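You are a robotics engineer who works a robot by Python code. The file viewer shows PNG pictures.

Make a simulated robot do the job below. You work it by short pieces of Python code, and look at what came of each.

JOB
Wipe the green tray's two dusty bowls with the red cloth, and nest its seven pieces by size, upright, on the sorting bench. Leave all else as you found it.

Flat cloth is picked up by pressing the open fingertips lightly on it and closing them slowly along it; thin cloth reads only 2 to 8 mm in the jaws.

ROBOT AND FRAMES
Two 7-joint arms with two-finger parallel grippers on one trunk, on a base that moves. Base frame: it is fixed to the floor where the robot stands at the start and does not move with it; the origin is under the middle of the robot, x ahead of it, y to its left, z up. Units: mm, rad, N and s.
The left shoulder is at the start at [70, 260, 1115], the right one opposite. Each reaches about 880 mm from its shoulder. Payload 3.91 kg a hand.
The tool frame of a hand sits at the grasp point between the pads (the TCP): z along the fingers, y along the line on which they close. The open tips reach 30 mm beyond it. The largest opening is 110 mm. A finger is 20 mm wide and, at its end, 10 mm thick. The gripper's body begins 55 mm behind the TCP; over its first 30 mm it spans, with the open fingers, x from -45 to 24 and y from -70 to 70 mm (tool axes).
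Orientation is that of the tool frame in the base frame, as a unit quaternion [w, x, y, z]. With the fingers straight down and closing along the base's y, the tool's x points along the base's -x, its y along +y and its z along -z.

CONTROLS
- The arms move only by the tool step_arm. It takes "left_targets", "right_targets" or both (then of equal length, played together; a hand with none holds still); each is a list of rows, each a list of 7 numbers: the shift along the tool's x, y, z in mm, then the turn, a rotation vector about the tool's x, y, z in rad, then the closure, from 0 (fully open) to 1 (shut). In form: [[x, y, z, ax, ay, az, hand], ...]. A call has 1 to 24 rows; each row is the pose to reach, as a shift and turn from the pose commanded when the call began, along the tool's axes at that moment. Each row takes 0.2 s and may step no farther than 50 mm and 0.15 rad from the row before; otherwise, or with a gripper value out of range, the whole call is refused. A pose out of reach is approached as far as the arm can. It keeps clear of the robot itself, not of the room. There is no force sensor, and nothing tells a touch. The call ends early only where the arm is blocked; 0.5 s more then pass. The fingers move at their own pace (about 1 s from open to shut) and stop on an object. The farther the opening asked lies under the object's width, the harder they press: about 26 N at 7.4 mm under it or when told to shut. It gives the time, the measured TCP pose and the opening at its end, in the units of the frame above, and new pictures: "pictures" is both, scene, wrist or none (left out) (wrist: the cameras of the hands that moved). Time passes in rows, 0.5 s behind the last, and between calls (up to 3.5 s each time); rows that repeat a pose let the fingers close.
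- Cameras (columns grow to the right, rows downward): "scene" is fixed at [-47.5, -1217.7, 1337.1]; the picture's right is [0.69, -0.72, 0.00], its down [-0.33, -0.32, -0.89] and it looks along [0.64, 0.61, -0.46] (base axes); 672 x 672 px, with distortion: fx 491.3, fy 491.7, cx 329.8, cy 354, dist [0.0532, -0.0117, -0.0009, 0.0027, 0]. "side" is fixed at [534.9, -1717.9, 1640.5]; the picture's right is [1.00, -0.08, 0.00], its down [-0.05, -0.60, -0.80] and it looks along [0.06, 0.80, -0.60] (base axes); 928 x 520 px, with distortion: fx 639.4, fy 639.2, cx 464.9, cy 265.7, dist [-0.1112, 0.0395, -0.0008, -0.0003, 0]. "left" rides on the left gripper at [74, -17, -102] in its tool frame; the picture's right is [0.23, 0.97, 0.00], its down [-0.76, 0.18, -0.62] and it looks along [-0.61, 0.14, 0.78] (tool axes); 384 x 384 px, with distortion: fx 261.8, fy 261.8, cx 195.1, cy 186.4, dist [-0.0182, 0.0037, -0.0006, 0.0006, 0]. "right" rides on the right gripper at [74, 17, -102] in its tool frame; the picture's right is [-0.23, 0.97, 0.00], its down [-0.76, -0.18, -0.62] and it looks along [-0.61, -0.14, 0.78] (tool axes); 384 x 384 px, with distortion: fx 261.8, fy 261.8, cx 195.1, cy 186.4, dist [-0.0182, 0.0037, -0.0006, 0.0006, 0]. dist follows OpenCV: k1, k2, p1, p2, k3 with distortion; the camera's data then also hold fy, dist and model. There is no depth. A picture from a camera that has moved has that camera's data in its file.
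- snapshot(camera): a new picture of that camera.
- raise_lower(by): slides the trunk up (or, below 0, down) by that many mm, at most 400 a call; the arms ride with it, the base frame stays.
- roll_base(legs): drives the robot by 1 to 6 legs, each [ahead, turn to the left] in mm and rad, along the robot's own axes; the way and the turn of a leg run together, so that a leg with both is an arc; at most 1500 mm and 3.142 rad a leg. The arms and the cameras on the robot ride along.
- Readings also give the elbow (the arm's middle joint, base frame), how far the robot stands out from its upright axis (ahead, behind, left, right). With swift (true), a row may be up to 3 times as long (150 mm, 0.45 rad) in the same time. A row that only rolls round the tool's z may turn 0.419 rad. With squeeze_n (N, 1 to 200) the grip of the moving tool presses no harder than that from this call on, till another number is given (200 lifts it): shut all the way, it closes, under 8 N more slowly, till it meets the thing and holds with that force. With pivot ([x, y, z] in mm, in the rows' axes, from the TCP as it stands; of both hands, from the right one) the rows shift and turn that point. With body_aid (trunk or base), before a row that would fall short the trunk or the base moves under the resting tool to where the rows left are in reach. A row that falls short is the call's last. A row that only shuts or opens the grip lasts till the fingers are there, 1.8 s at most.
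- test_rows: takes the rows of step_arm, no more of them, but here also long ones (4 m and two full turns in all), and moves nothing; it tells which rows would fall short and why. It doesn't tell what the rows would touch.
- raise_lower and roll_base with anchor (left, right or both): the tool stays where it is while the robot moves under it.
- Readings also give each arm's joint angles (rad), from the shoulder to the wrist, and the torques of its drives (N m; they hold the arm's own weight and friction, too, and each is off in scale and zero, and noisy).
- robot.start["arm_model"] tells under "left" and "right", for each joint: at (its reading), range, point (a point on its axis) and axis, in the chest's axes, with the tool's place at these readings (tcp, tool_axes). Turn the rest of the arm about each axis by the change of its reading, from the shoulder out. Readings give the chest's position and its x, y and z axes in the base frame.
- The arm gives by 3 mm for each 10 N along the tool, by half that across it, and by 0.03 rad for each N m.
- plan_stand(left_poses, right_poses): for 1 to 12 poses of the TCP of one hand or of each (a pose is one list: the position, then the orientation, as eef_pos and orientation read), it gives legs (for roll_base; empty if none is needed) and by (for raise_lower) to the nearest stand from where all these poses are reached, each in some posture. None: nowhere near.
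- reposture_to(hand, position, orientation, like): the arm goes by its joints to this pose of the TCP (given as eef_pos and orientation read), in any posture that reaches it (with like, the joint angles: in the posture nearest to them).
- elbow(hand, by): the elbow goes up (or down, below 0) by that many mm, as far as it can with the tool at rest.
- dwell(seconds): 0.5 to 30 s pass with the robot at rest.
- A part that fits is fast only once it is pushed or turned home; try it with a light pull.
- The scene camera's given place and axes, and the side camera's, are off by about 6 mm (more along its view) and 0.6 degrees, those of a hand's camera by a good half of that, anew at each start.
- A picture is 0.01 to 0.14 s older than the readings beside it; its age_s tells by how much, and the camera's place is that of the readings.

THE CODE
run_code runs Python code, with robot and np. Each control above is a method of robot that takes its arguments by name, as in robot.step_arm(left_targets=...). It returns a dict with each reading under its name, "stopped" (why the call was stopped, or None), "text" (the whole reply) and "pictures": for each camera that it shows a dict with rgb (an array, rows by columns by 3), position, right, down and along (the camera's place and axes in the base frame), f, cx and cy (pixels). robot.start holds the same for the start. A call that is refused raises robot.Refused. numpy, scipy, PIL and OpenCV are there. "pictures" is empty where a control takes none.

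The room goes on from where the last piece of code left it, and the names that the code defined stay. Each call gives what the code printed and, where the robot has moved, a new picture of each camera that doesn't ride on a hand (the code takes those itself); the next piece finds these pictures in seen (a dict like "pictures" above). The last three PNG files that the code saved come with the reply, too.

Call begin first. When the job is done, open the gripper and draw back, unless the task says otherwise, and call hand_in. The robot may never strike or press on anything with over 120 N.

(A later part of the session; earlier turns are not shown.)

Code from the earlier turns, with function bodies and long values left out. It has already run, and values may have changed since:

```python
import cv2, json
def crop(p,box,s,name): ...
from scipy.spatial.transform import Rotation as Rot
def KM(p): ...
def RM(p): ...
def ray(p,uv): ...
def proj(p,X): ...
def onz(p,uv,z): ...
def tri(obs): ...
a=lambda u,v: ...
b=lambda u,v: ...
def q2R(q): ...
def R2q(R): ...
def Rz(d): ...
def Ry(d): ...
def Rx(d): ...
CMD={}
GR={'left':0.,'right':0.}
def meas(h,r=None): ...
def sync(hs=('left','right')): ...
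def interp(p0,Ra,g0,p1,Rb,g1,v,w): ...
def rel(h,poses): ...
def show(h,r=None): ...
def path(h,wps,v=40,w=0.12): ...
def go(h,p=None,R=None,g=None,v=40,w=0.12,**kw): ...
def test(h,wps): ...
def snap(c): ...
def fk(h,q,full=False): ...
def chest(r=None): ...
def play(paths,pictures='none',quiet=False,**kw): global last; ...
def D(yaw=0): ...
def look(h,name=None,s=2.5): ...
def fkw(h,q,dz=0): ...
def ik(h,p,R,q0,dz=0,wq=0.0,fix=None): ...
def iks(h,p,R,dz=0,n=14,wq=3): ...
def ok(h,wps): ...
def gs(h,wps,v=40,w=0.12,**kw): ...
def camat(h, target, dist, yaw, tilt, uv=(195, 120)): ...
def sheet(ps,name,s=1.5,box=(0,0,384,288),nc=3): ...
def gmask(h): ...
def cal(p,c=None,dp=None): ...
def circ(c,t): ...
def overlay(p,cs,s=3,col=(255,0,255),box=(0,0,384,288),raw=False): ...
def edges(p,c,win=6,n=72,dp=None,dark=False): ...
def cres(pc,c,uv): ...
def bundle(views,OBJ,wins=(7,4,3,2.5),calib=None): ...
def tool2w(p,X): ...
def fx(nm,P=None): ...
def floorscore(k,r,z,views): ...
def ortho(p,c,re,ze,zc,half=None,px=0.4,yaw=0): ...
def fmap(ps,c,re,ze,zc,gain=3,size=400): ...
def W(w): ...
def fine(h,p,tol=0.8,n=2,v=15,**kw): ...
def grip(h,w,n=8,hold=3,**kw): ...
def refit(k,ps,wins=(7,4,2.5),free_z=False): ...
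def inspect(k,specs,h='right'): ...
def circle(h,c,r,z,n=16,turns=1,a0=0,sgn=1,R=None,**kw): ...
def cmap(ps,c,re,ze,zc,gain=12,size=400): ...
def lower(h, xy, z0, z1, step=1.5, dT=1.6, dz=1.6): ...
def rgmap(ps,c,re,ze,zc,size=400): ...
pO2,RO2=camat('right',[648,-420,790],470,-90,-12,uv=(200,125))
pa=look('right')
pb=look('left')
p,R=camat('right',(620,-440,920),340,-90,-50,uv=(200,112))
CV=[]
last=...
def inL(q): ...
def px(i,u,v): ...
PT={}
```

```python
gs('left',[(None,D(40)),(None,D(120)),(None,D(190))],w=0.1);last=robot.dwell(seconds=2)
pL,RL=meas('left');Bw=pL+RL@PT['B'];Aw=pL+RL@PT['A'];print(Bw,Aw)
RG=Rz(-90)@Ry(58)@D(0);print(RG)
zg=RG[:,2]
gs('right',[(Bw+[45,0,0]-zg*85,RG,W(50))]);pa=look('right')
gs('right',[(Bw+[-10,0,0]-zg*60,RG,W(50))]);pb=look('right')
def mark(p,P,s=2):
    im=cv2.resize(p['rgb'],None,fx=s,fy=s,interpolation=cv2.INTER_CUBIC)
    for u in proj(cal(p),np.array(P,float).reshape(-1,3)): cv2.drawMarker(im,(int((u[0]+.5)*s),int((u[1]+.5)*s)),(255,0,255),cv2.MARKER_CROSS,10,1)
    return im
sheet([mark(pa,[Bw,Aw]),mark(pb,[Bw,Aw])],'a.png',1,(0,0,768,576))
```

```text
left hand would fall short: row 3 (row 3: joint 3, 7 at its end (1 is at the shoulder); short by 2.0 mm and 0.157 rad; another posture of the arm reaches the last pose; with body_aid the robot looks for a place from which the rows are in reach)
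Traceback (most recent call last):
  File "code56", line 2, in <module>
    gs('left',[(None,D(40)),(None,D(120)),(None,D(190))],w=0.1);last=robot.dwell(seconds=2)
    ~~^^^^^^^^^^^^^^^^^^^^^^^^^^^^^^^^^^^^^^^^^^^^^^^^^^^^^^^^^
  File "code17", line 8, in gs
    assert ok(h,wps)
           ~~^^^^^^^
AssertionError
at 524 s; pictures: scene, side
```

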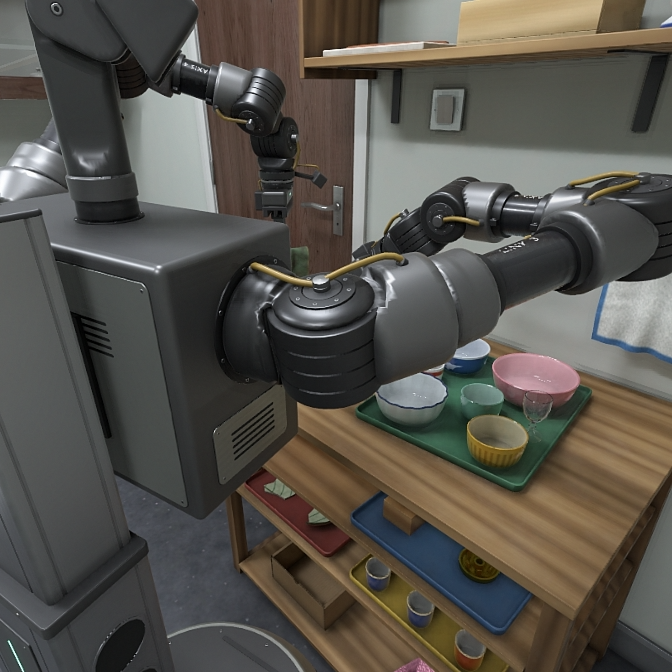

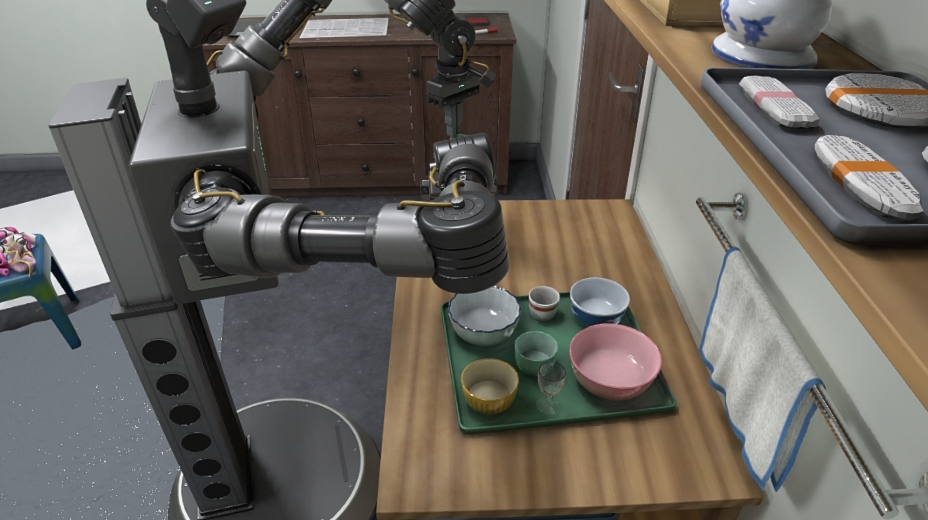

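```python
gs('left',[((620,-440,1100),D(40)),(None,D(120)),(None,D(176))],w=0.1);last=robot.dwell(seconds=2)
pL,RL=meas('left');Bw=pL+RL@PT['B'];Aw=pL+RL@PT['A'];print(Bw,Aw)
RG=Rz(-90)@Ry(58)@D(0);print(RG)
zg=RG[:,2]
gs('right',[(Bw+[45,0,0]-zg*85,RG,W(50))]);pa=look('right')
gs('right',[(Bw+[-10,0,0]-zg*60,RG,W(50))]);pb=look('right')
def mark(p,P,s=2):
    im=cv2.resize(p['rgb'],None,fx=s,fy=s,interpolation=cv2.INTER_CUBIC)
    for u in proj(cal(p),np.array(P,float).reshape(-1,3)): cv2.drawMarker(im,(int((u[0]+.5)*s),int((u[1]+.5)*s)),(255,0,255),cv2.MARKER_CROSS,10,1)
    return im
sheet([mark(pa,[Bw,Aw]),mark(pb,[Bw,Aw])],'a.png',1,(0,0,768,576));print(last['right_elbow'])
```

```text
left hand would fall short: row 3 (row 3: joint 3, 7 at its end (1 is at the shoulder); short by 1.0 mm and 0.436 rad; another posture of the arm reaches the last pose; with body_aid the robot looks for a place from which the rows are in reach)
Traceback (most recent call last):
  File "code57", line 2, in <module>
    gs('left',[((620,-440,1100),D(40)),(None,D(120)),(None,D(176))],w=0.1);last=robot.dwell(seconds=2)
    ~~^^^^^^^^^^^^^^^^^^^^^^^^^^^^^^^^^^^^^^^^^^^^^^^^^^^^^^^^^^^^^^^^^^^^
  File "code17", line 8, in gs
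    assert ok(h,wps)
           ~~^^^^^^^
AssertionError
at 524 s; pictures: scene, side
```

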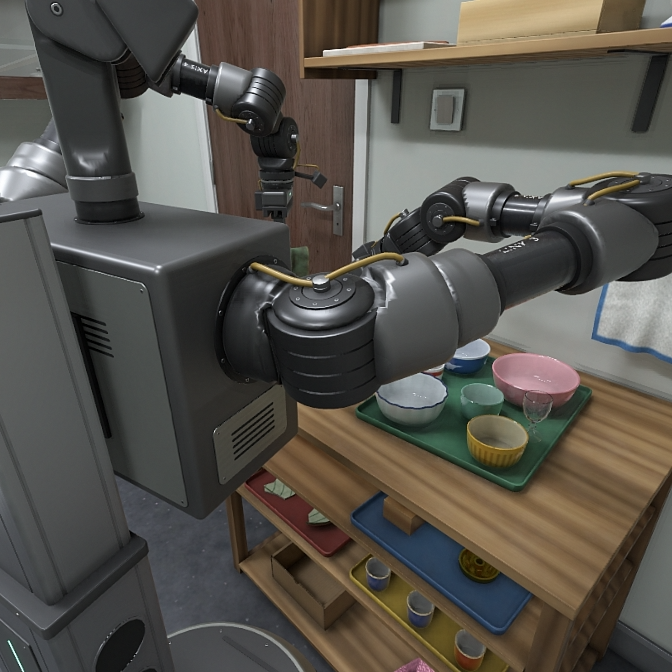

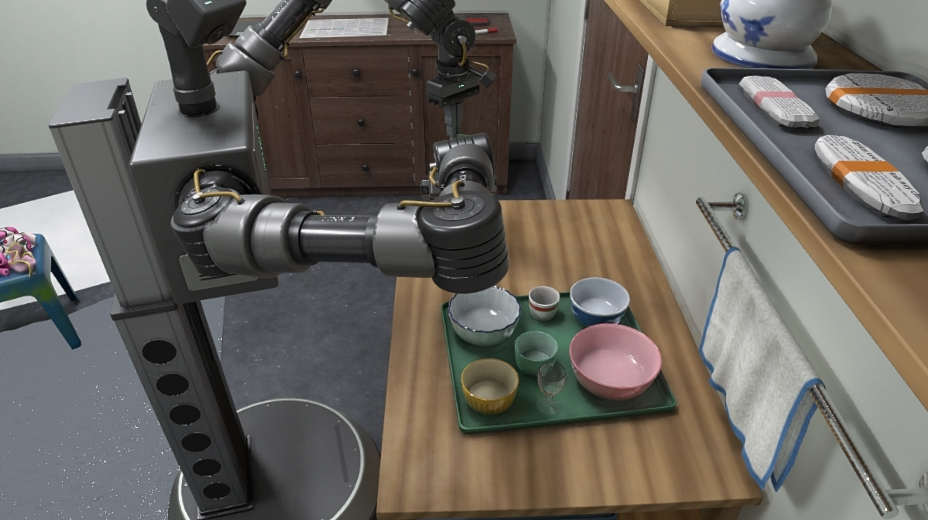

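```python
print(last['left_joint angles'],last['left_elbow'])
for yw in(-150,-165,-175): print(yw,ok('left',[(None,D(-100)),(None,D(yw))]))
for yw in(165,176): print(yw,ok('left',[(None,D(40)),(None,D(120)),(None,D(yw))]))
```

```text
[2.367, 0.208, -2.25, 1.672, -1.021, 0.721, -1.236] [400.9, -314.3, 1386.3]
-150 True
left hand would fall short: row 2 (row 2: joint 3, 7 at its end (1 is at the shoulder); short by 1.0 mm and 0.07 rad; another posture of the arm reaches the last pose; with body_aid the robot looks for a place from which the rows are in reach)
-165 False
left hand would fall short: row 2 (row 2: joint 3, 7 at its end (1 is at the shoulder); short by 2.0 mm and 0.244 rad; another posture of the arm reaches the last pose; with body_aid the robot looks for a place from which the rows are in reach)
-175 False
left hand would fall short: row 3 (row 3: joint 3, 7 at its end (1 is at the shoulder); short by 2.0 mm and 0.593 rad; another posture of the arm reaches the last pose; with body_aid the robot looks for a place from which the rows are in reach)
165 False
left hand would fall short: row 3 (row 3: joint 3, 7 at its end (1 is at the shoulder); short by 2.0 mm and 0.401 rad; another posture of the arm reaches the last pose; with body_aid the robot looks for a place from which the rows are in reach)
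176 False
at 524 s; pictures: scene, side
```

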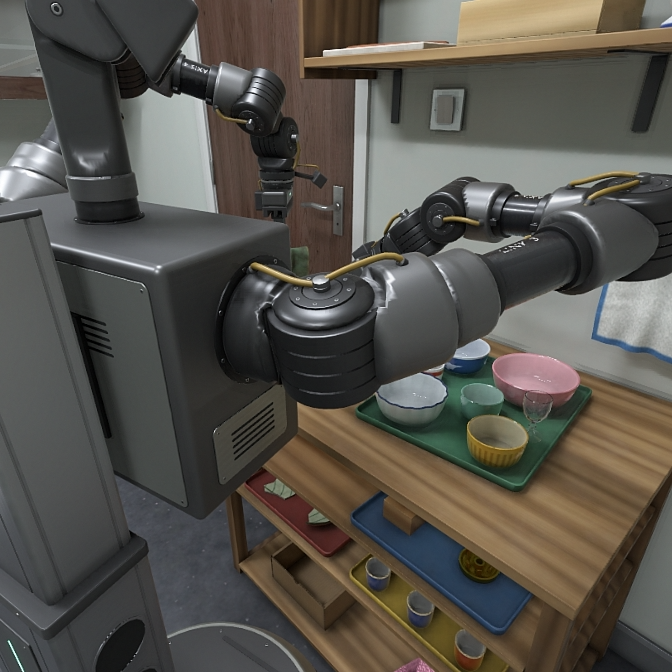

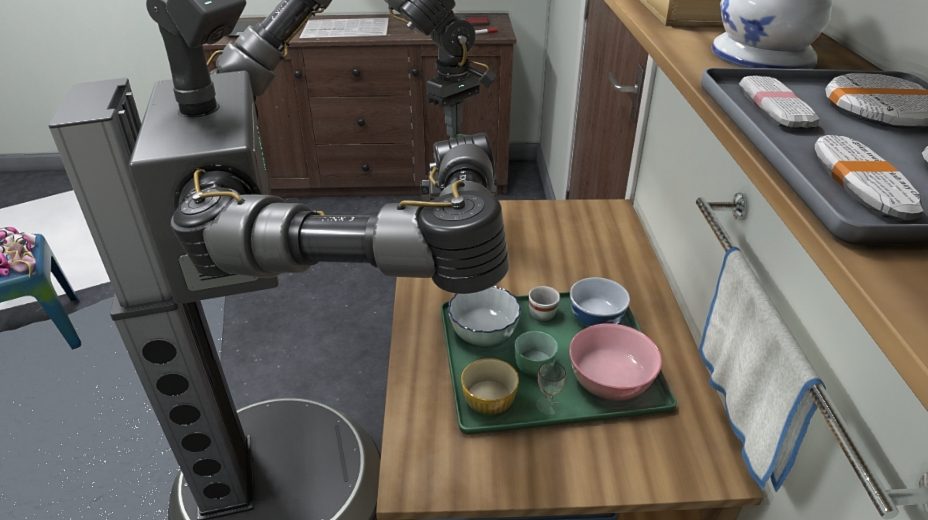

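```python
gs('left',[((620,-440,1100),D(60))],w=0.1);gs('left',[(None,D(184))],w=0.1);last=robot.dwell(seconds=2)
pL,RL=meas('left');Bw=pL+RL@PT['B'];Aw=pL+RL@PT['A'];print(Bw,Aw)
RG=Rz(-90)@Ry(58)@D(0);print(RG)
zg=RG[:,2]
gs('right',[(Bw+[45,0,0]-zg*85,RG,W(50))]);pa=look('right')
gs('right',[(Bw+[-10,0,0]-zg*60,RG,W(50))]);pb=look('right')
def mark(p,P,s=2):
    im=cv2.resize(p['rgb'],None,fx=s,fy=s,interpolation=cv2.INTER_CUBIC)
    for u in proj(cal(p),np.array(P,float).reshape(-1,3)): cv2.drawMarker(im,(int((u[0]+.5)*s),int((u[1]+.5)*s)),(255,0,255),cv2.MARKER_CROSS,10,1)
    return im
sheet([mark(pa,[Bw,Aw]),mark(pb,[Bw,Aw])],'a.png',1,(0,0,768,576));print(last['right_elbow'])
```

```text
left t 528.8 pos [ 618.1 -440.  1098.2] err [-1.9  0.  -1.8] rerr [ 0.002  0.001 -0.003] w 2.4 stop None
left t 533.7 pos [ 619.5 -439.8 1100.1] err [-0.5  0.2  0.1] rerr [ 0.002  0.    -0.004] w 2.4 stop None
[ 621.437 -499.882  924.503] [ 597.713 -504.257  896.465]
[[ 0.    -1.    -0.   ]
 [-0.53  -0.     0.848]
 [-0.848  0.    -0.53 ]]
right t 537.2 pos [ 666.3 -571.6  968.6] err [-0.137  0.366 -0.946] rerr [-0.003 -0.001  0.002] w 50.6 stop None
right t 538.2 pos [ 610.3 -551.4  953.9] err [-1.137 -0.635 -2.398] rerr [ 0.004 -0.002 -0.003] w 50.6 stop None
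[618.7, -1012.1, 1131.0]
at 538 s; pictures: scene, side, a.png
```

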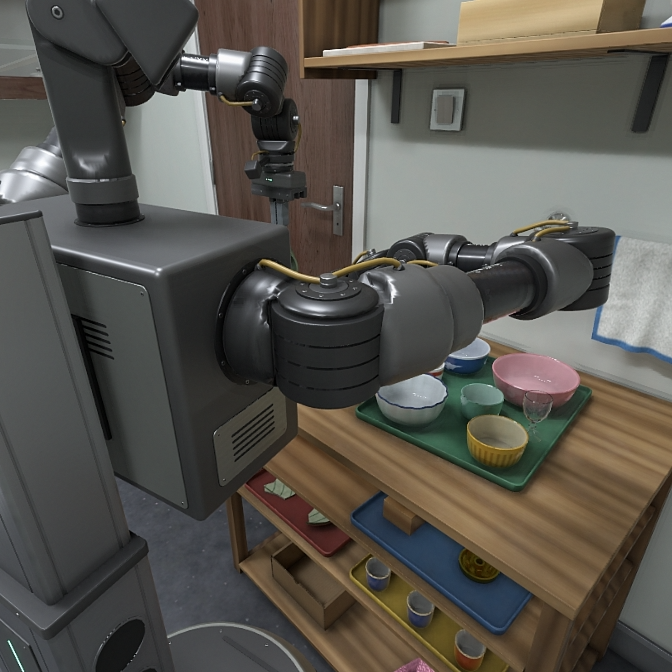

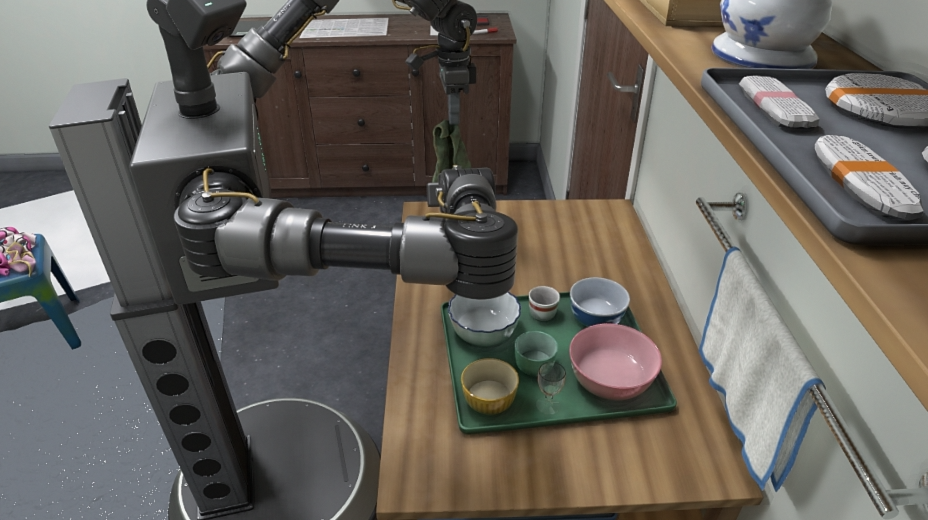

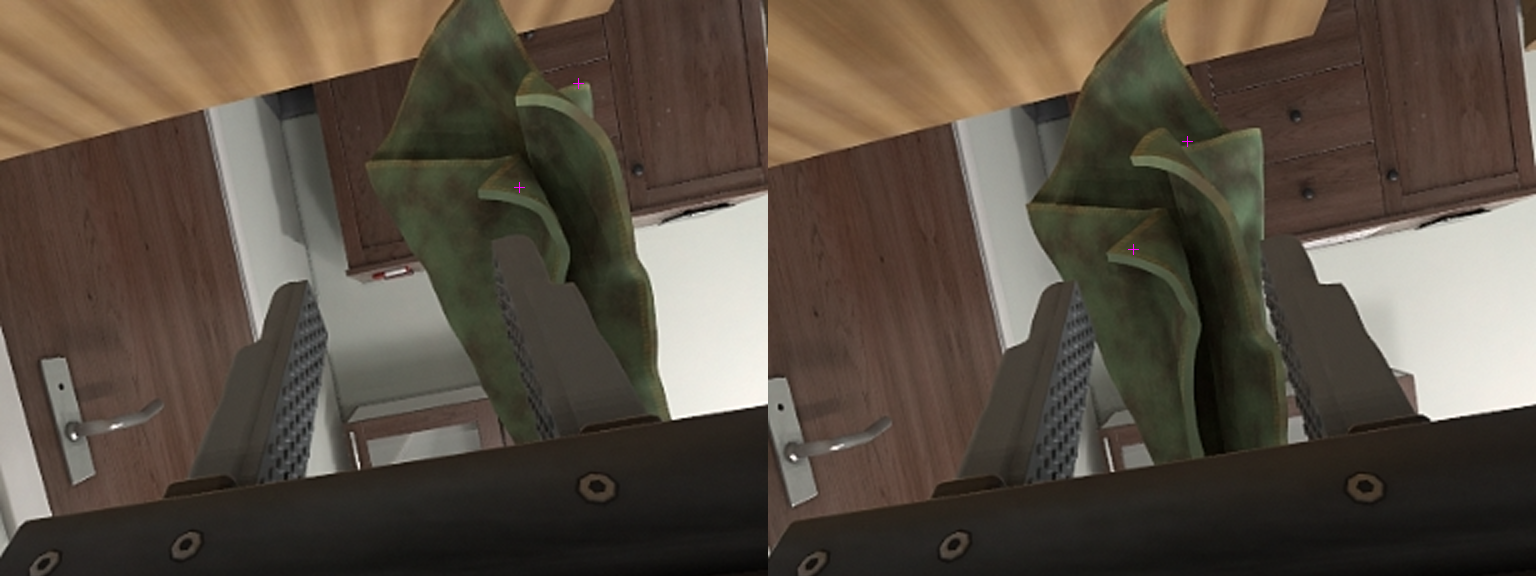

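```python
for n,u1,u2 in[('Btip',(479,194),(1108,258)),('Bhem',(568,255),(1199,325)),('Bbot',(517,156),(1167,209)),('Bfold',(367,161),(1029,204)),('Atip',(517,101),(1131,160)),('Ahem',(638,262),(1260,330)),('Abot',(532,72),(1160,128))]:
    print(n,*tri([(cal(pa),(u1[0]/2,u1[1]/2)),(cal(pb),((u2[0]-768)/2,u2[1]/2))]))
```

```text
Btip [ 633.662 -483.887  922.325] [1.5, 1.5]
Bhem [ 605.672 -488.383  952.012] [1.6, 1.6]
Bbot [ 611.819 -448.337  903.142] [1.4, 1.4]
Bfold [ 681.246 -414.036  879.745] [0.9, 0.9]
Atip [ 616.792 -497.658  895.859] [0.4, 0.4]
Ahem [ 585.485 -498.951  958.38 ] [0.2, 0.2]
Abot [ 606.618 -480.371  881.783] [1.0, 1.0]
at 538 s; pictures: none, as the robot has not moved
```

```python
G=np.array([622,-488,943.])
gs('right',[(G-zg*60,RG,W(38))]);go('right',G,v=8);pa=look('right')
grip('right',0,6,3);pb=look('right')
go('right',G+[10,-45,25],v=8);pc_=look('right')
sheet([pa,pb,pc_],'a.png')
```

```text
right t 541.4 pos [ 620.8 -540.3  973.9] err [-1.2   -1.417 -0.895] rerr [ 0.004 -0.002 -0.001] w 38.3 stop None
right t 543.6 pos [ 620.9 -489.3  940.3] err [-1.1 -1.3 -2.7] rerr [ 0.004 -0.002 -0.001] w 38.3 stop None
right t 546.6 pos [ 620.7 -489.5  940.7] err [-1.3 -1.5 -2.3] rerr [-0.001 -0.004 -0.001] w 2.7 stop None
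right t 548.6 pos [ 630.2 -534.8  967. ] err [-1.8 -1.8 -1. ] rerr [-0.001 -0.004 -0.001] w 2.7 stop None
at 549 s; pictures: scene, side, a.png
```

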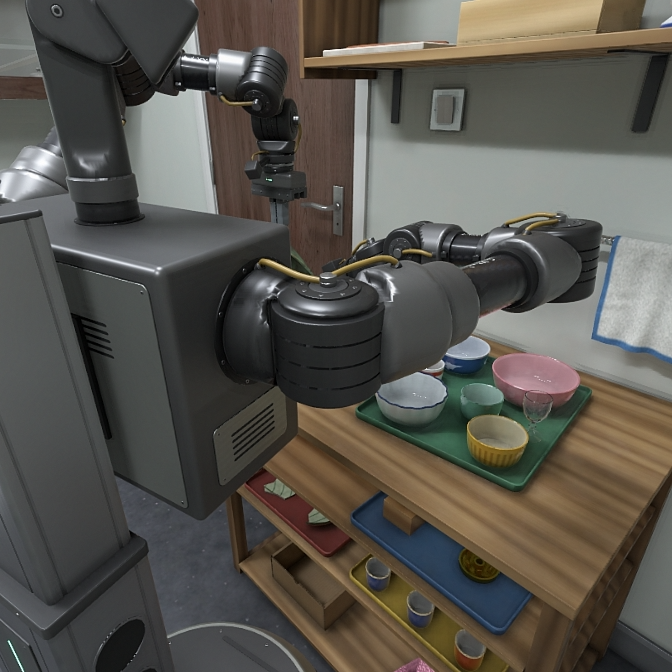

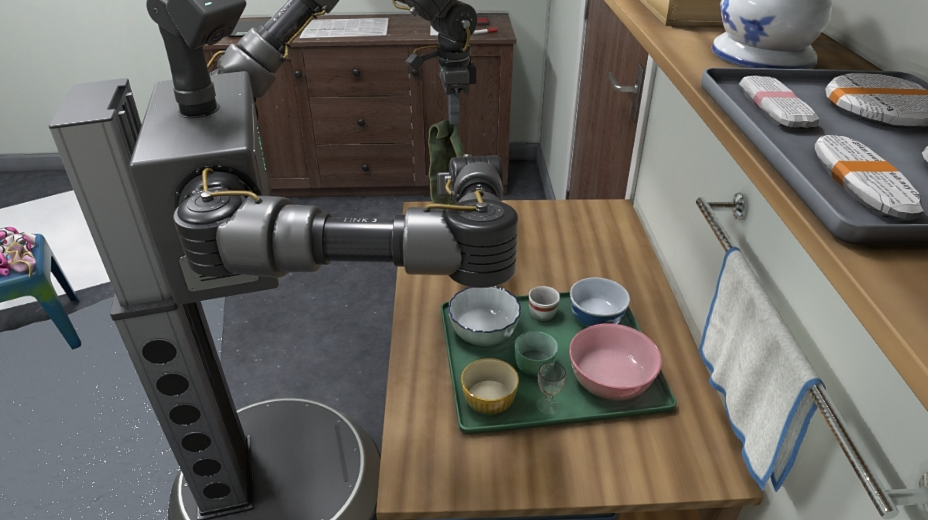

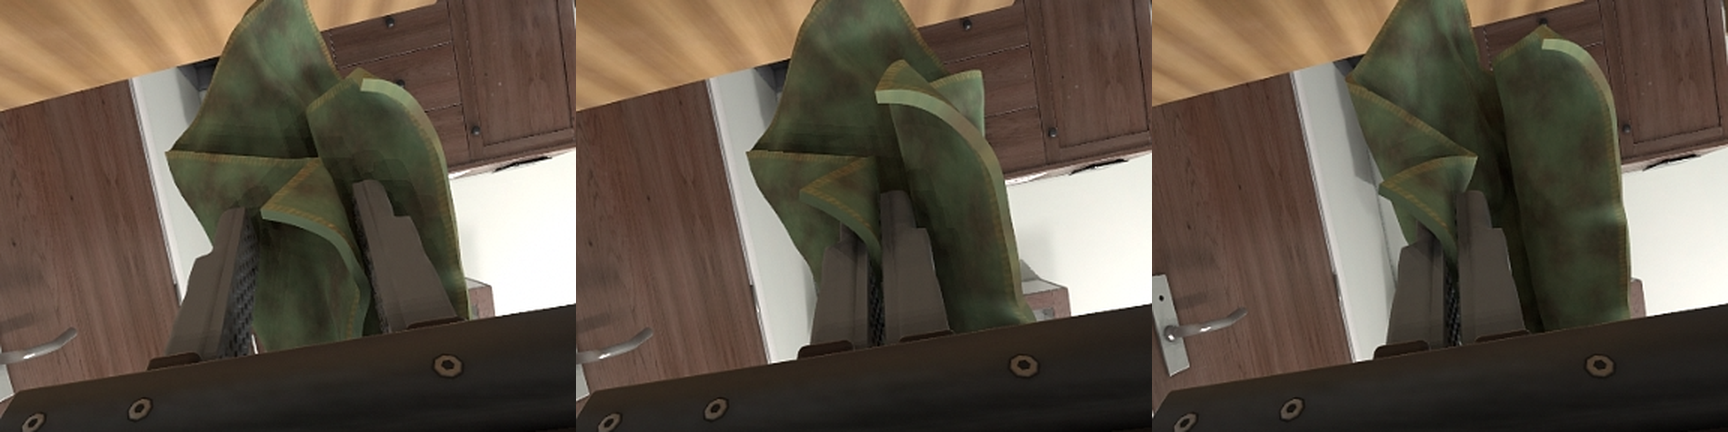

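```python
def tipT(T,R): return np.array(T,float)-R[:,2]*25
def both(TL,RL,TR,RR,n,**kw):
    P={}
    for h,T,R in(('left',TL,RL),('right',TR,RR)):
        p0,Ra=CMD[h];T0=p0+Ra[:,2]*25;rv=Rot.from_matrix(Ra.T@R).as_rotvec()
        P[h]=[]
        for i in range(1,n+1):
            Ri=Ra@Rot.from_rotvec(rv*i/n).as_matrix();P[h].append((tipT(T0+(np.array(T)-T0)*i/n,Ri),Ri,GR[h]))
    r=robot.test_rows(**{h+'_targets':rel(h,P[h][:24]) for h in P})
    assert 'every row is in reach' in r['text'],r['text']
    return play(P,**kw)
print(CMD['right'][0]+RG[:,2]*25)
RLc=Rx(-12)@D(90);RRc=Rx(25)@D(-90);print(RLc[:,2],RRc[:,2])
both((640,-420,1070),Rx(-6)@D(135),(640,-525,995),Rx(45)@D(-90),12)
both((660,-385,1050),RLc,(660,-505,1045),RRc,14)
last=robot.dwell(seconds=1)
sheet([look('left'),look('right')],'a.png',2.2);print(last['left_gripper_width'],last['right_gripper_width'])
```

```text
[ 632.    -511.799  954.752]
[ 0.    -0.208 -0.978] [ 0.     0.423 -0.906]
left t 555.2 pos [ 637.4 -418.9 1095.4] err [-2.6   -1.513  0.537] rerr [ 0.003 -0.005  0.001] w 2.4 stop None
right t 555.2 pos [ 639.4 -543.1 1013.8] err [-0.6   -0.422  1.122] rerr [-0.002  0.001 -0.001] w 2.7 stop None
left t 558.7 pos [ 658.4 -380.8 1074.7] err [-1.6   -0.998  0.246] rerr [ 0.001 -0.007 -0.003] w 2.4 stop None
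right t 558.7 pos [ 659.9 -515.6 1066.8] err [-0.1   -0.035 -0.858] rerr [ 0.003 -0.003  0.002] w 2.7 stop None
2.4 2.7
at 560 s; pictures: scene, side, a.png
```

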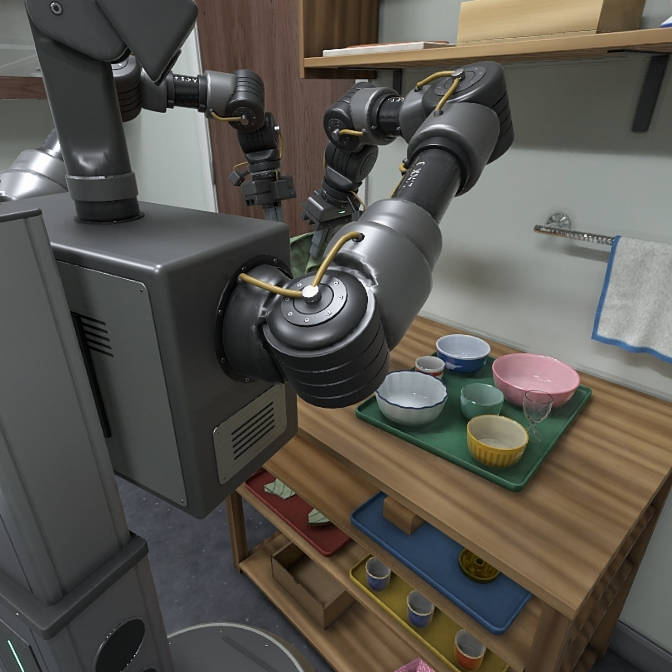

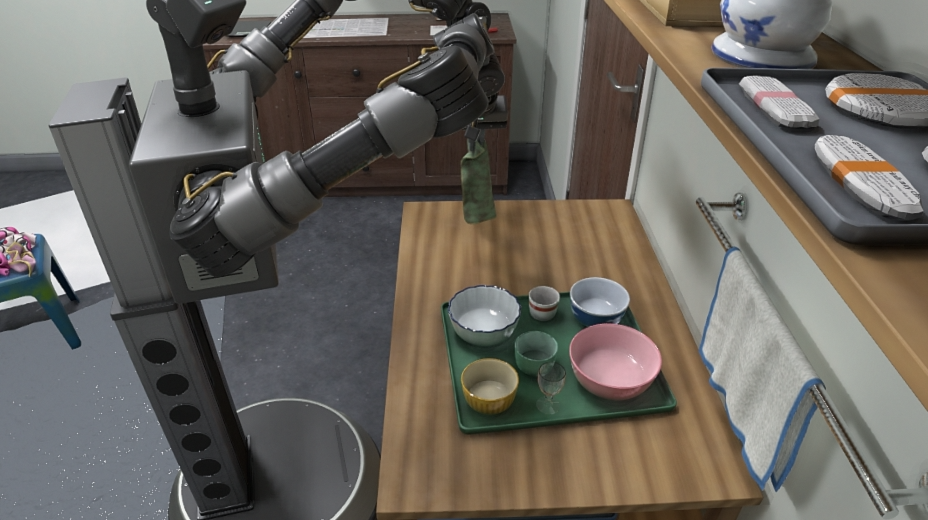

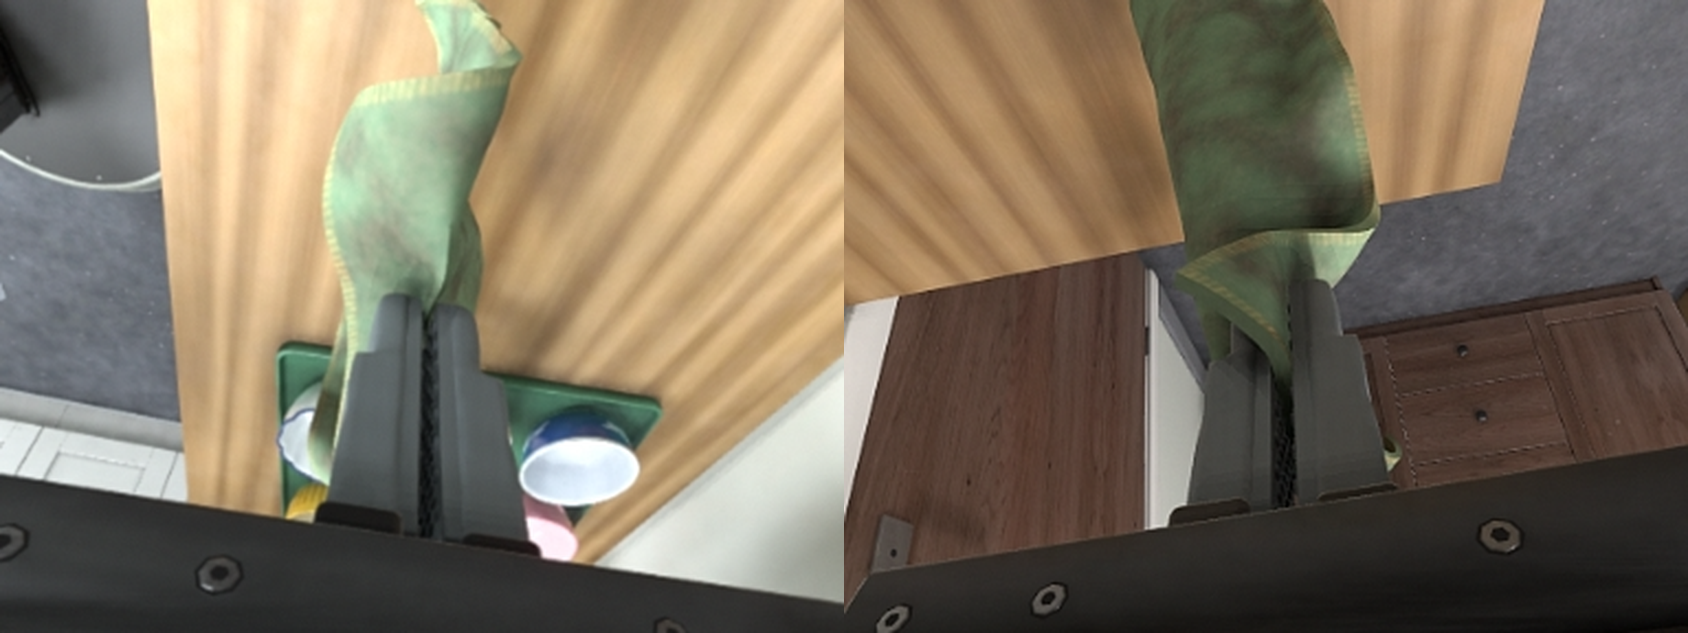

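```python
both((745,-350,1010),RLc,(737,-480,1008),RRc,8)
ps=[look('left'),look('right')]
both((660,-348,900),RLc,(652,-480,898),RRc,12)
ps+=[look('right')]
both((590,-348,820),RLc,(582,-482,818),RRc,10)
both((556,-348,778),RLc,(545,-482,779),RRc,8)
ps+=[look('left'),look('right')]
sheet(ps,'a.png');crop(snap('side'),(380,140,580,300),4,'b.png')
```

```text
left t 562.7 pos [ 742.9 -347.3 1035.7] err [-2.1   -2.498  1.246] rerr [ 0.001 -0.007 -0.001] w 2.4 stop None
right t 562.7 pos [ 733.9 -489.9 1028.1] err [-3.1    0.665 -2.558] rerr [ 0.003 -0.003  0.002] w 2.7 stop None
left t 566.0 pos [ 659.2 -345.7  924.3] err [-0.8   -2.898 -0.154] rerr [ 0.001 -0.007 -0.001] w 2.4 stop None
right t 566.0 pos [ 649.6 -491.   919.3] err [-2.4   -0.435 -1.358] rerr [ 0.003 -0.003  0.002] w 2.7 stop None
left t 568.8 pos [ 587.5 -342.7  844.5] err [-2.5    0.102  0.046] rerr [ 0.001 -0.007 -0.001] w 2.4 stop None
right t 568.8 pos [ 582.5 -493.   837. ] err [ 0.5   -0.435 -3.658] rerr [ 0.006 -0.003  0.002] w 2.7 stop None
left t 570.9 pos [ 553.6 -341.6  804.1] err [-2.4    1.202  1.646] rerr [ 0.001 -0.007 -0.001] w 2.4 stop None
right t 570.9 pos [ 545.4 -491.3  801.6] err [ 0.4    1.265 -0.058] rerr [ 0.003 -0.006 -0.001] w 2.7 stop None
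at 571 s; pictures: scene, side, a.png, b.png
```

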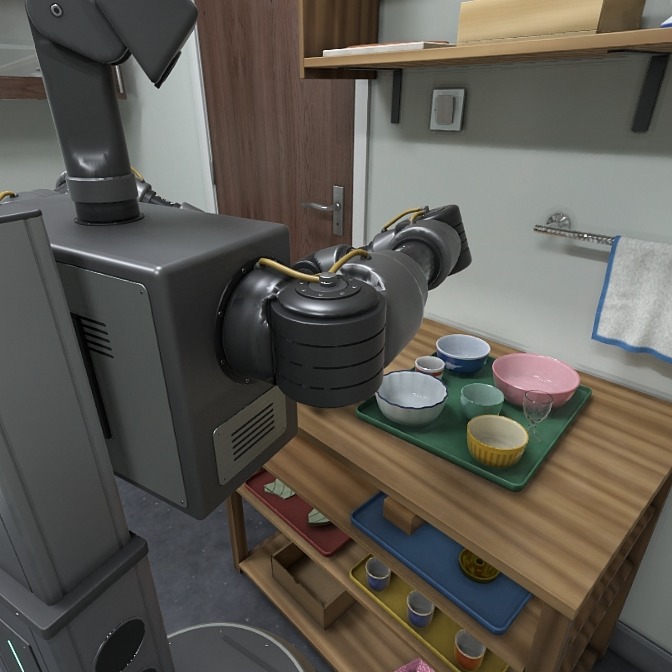

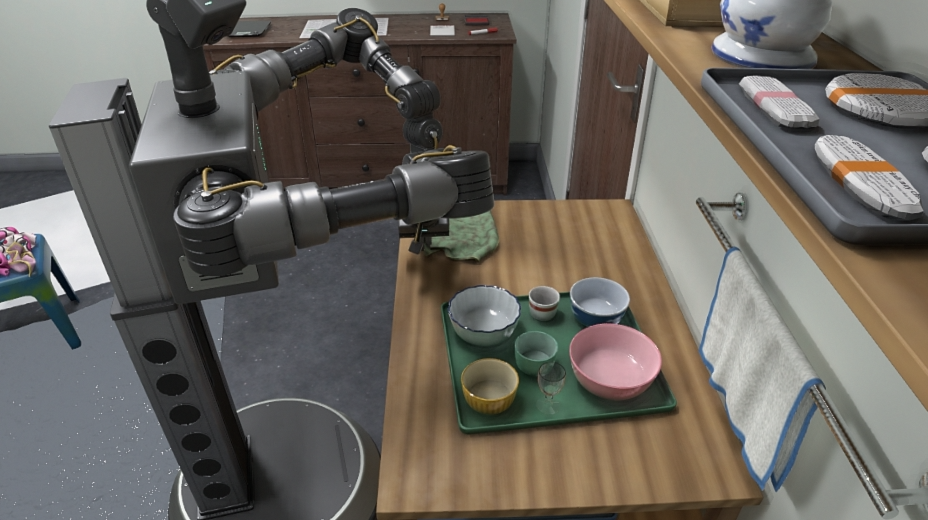

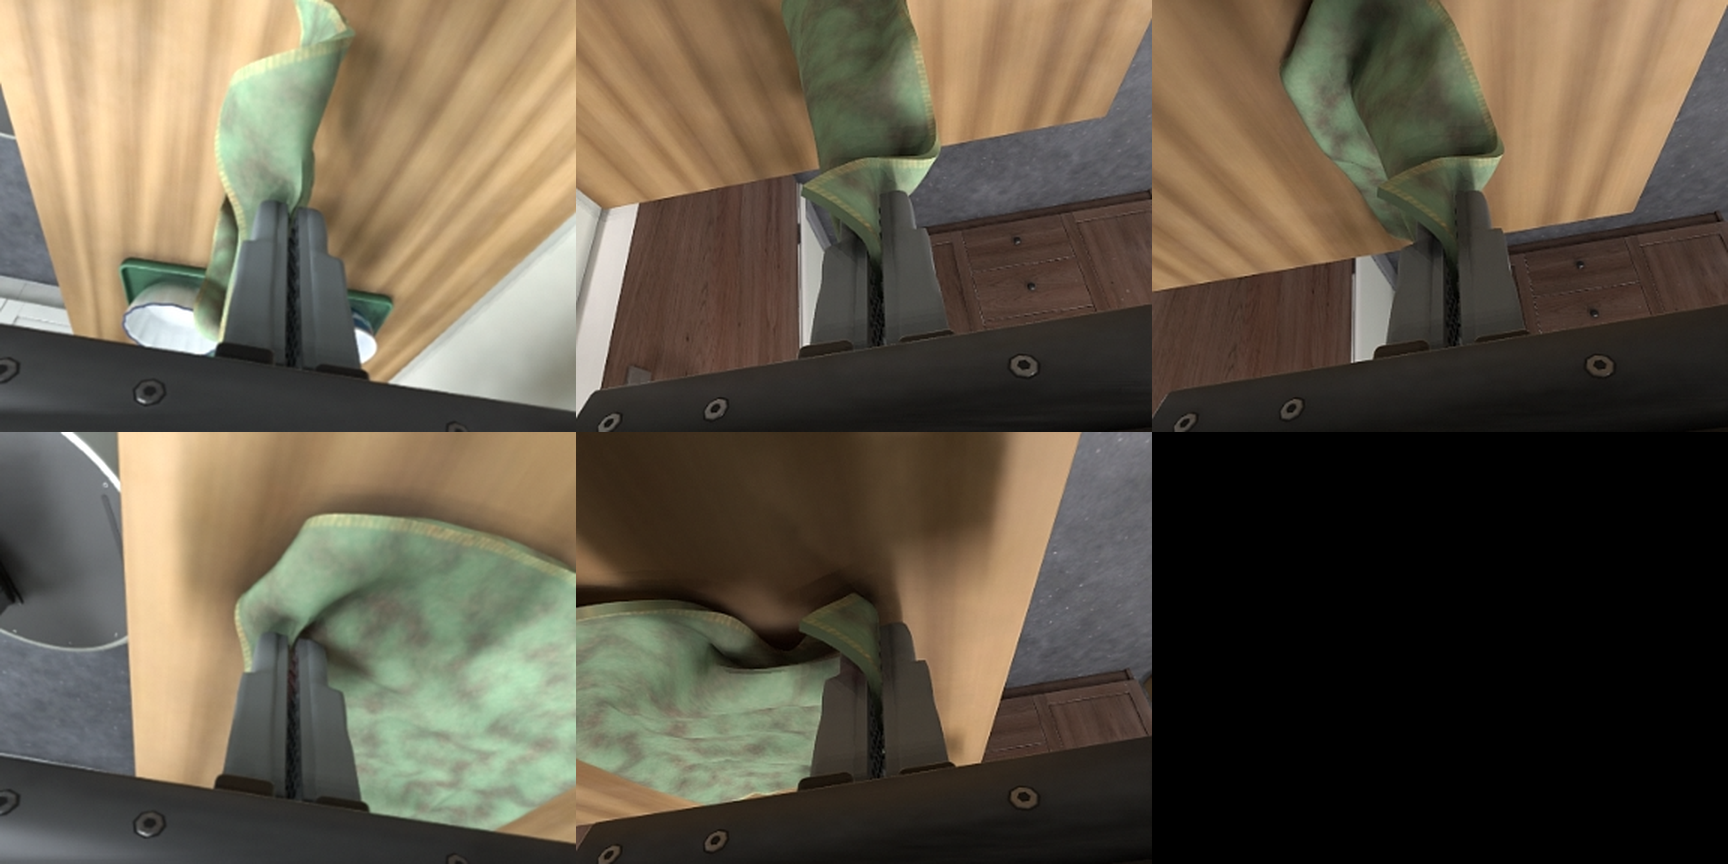

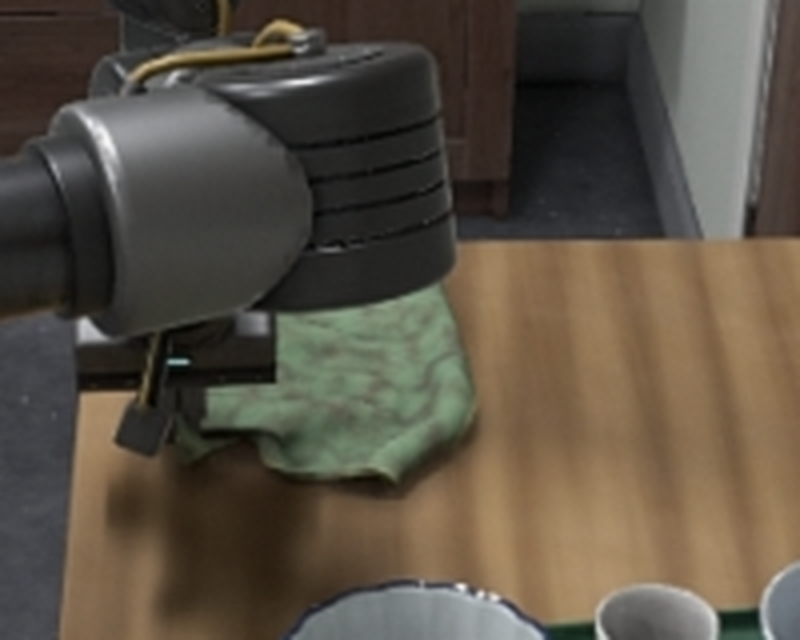

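```python
both((640,-348,920),RLc,(632,-480,918),RRc,10)
both((760,-362,1030),RLc,(752,-495,1028),RRc,12)
last=robot.dwell(seconds=1.5)
ims=[snap('side')]
both((760,-362,995),RLc,(752,-495,993),RRc,5);ims.append(snap('side'))
both((700,-358,980),RLc,(692,-492,978),RRc,8);ims.append(snap('side'))
both((650,-352,945),RLc,(642,-486,943),RRc,8);ims.append(snap('side'))
both((610,-350,890),RLc,(602,-484,888),RRc,8);ims.append(snap('side'))
sheet(ims,'a.png',3,(400,120,580,290))
```

```text
left t 573.4 pos [ 640.  -344.2  945.9] err [ 0.    -1.398  1.446] rerr [ 0.001 -0.007 -0.001] w 2.4 stop None
right t 573.4 pos [ 630.2 -491.6  939. ] err [-1.8   -1.035 -1.658] rerr [ 0.006 -0.003 -0.001] w 2.7 stop None
STOPPED None time: 576.5
left_eef_pos: [756.3, -357.9, 1052.3]
left_orientation: [0.077, 0.704, 0.703, -0.074]
left_gripper_width: 2.4
left_joint angles: [2.046, 0.033, -2.56, 0.712, -1.082, 1.215, 0.567]
left_joint torques: [24.94, 1.68, -0.32, -5.96, 0.03, 0.18, 0.07]
left_elbow: [483.7, -356.7, 1283.3]
left hand out of reach, approached as far as the arm can: row 12 (row 12: joint 3 at its end (1 is at the shoulder); short by 3.0 mm and 0.0 rad)
right_eef_pos: [749.7, -505.7, 1050.7]
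right_orientation: [-0.155, 0.691, -0.689, -0.152]
right_gripper_width: 2.7
right_joint angles: [1.993, -0.077, -1.963, 0.937, -0.958, 0.698, 1.48]
right_joint torques: [27.13, 3.3, 5.1, -3.65, 0.43, -0.34, 0.19]
right_elbow: [568.8, -806.4, 1275.8]
left joints allow a turn about the tool's z of: [3.665, -2.618]
right joints allow a turn about the tool's z of: [1.92, -5.061]
trunk travel left (down, up): [-644.0, 296.0]
robot x, y, heading: [123.6, -692.5, 0.205]
stands out: [750.0, 284.0, 334.0, 323.0]
chest position: [124.8, -691.6, 1132.3]
chest axes: [[0.9793, 0.2024, 0.0], [-0.2024, 0.9793, -0.0005], [-0.0001, 0.0005, 1.0]]
left t 576.5 pos [ 756.3 -357.9 1052.3] err [-3.7   -1.098 -2.154] rerr [-0.004 -0.004 -0.001] w 2.4 stop None
right t 576.5 pos [ 749.7 -505.7 1050.7] err [-2.3   -0.135  0.042] rerr [ 0.001 -0.005  0.002] w 2.7 stop None
Traceback (most recent call last):
  File "code64", line 3, in <module>
    both((760,-362,1030),RLc,(752,-495,1028),RRc,12)
    ~~~~^^^^^^^^^^^^^^^^^^^^^^^^^^^^^^^^^^^^^^^^^^^^
  File "code62", line 12, in both
    return play(P,**kw)
  File "code5", line 28, in play
    print('STOPPED',last['stopped'],last['text']);[show(h) for h in paths];sync(list(paths));raise RuntimeError('stopped')
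                                                                                             ^^^^^^^^^^^^^^^^^^^^^^^^^^^^^
RuntimeError: stopped
at 577 s; pictures: scene, side
```

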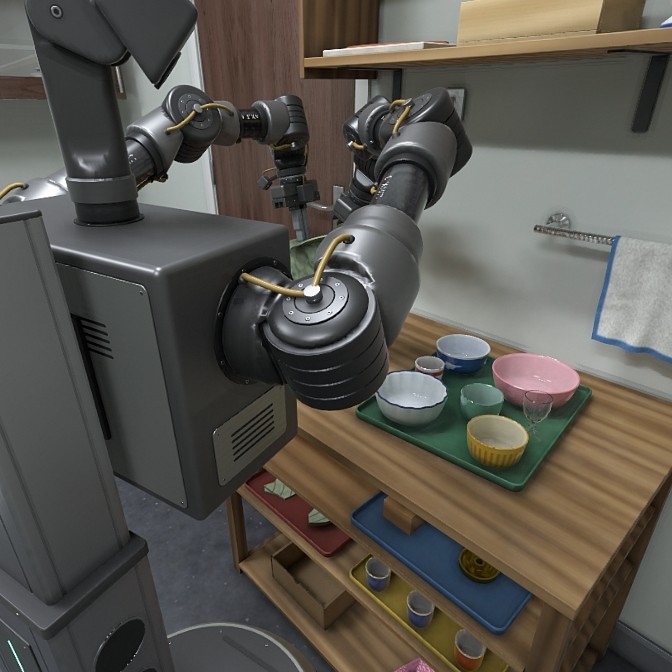

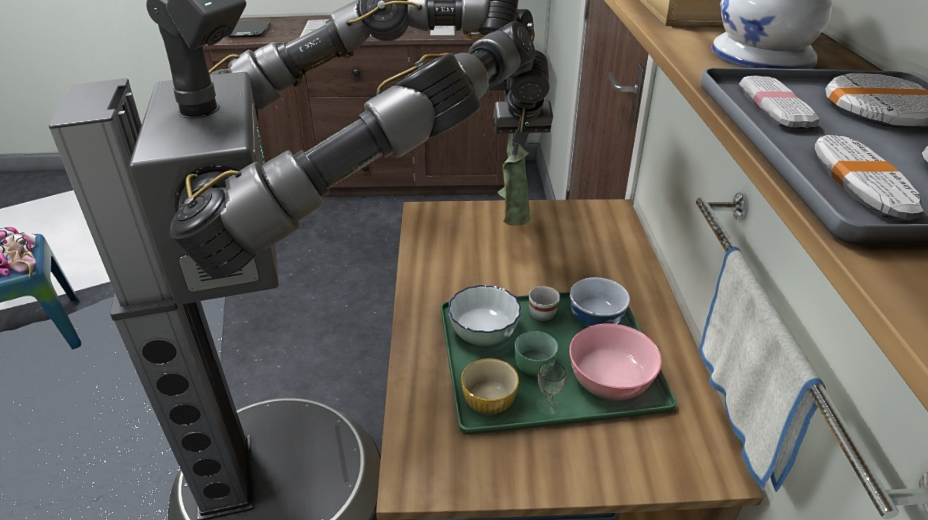

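```python
last=robot.dwell(seconds=1.5)
ims=[snap('side')]
both((752,-362,985),RLc,(745,-495,983),RRc,6,quiet=True);ims.append(snap('side'))
both((725,-360,968),RLc,(717,-493,966),RRc,5,quiet=True);ims.append(snap('side'))
both((680,-356,952),RLc,(672,-490,950),RRc,6,quiet=True);ims.append(snap('side'))
both((635,-352,925),RLc,(627,-486,923),RRc,6,quiet=True);ims.append(snap('side'))
both((595,-350,875),RLc,(587,-484,873),RRc,8);ims.append(snap('side'))
sheet(ims,'a.png',3,(400,120,580,290));sheet([look('left'),look('right')],'b.png',2)
```

```text
left t 591.7 pos [ 593.7 -345.1  900.7] err [-1.3   -0.298  1.246] rerr [ 0.003 -0.003  0.002] w 2.4 stop None
right t 591.7 pos [ 588.5 -494.3  895. ] err [ 1.5    0.265 -0.658] rerr [-0.003  0.006 -0.   ] w 2.7 stop None
at 592 s; pictures: scene, side, a.png, b.png
```

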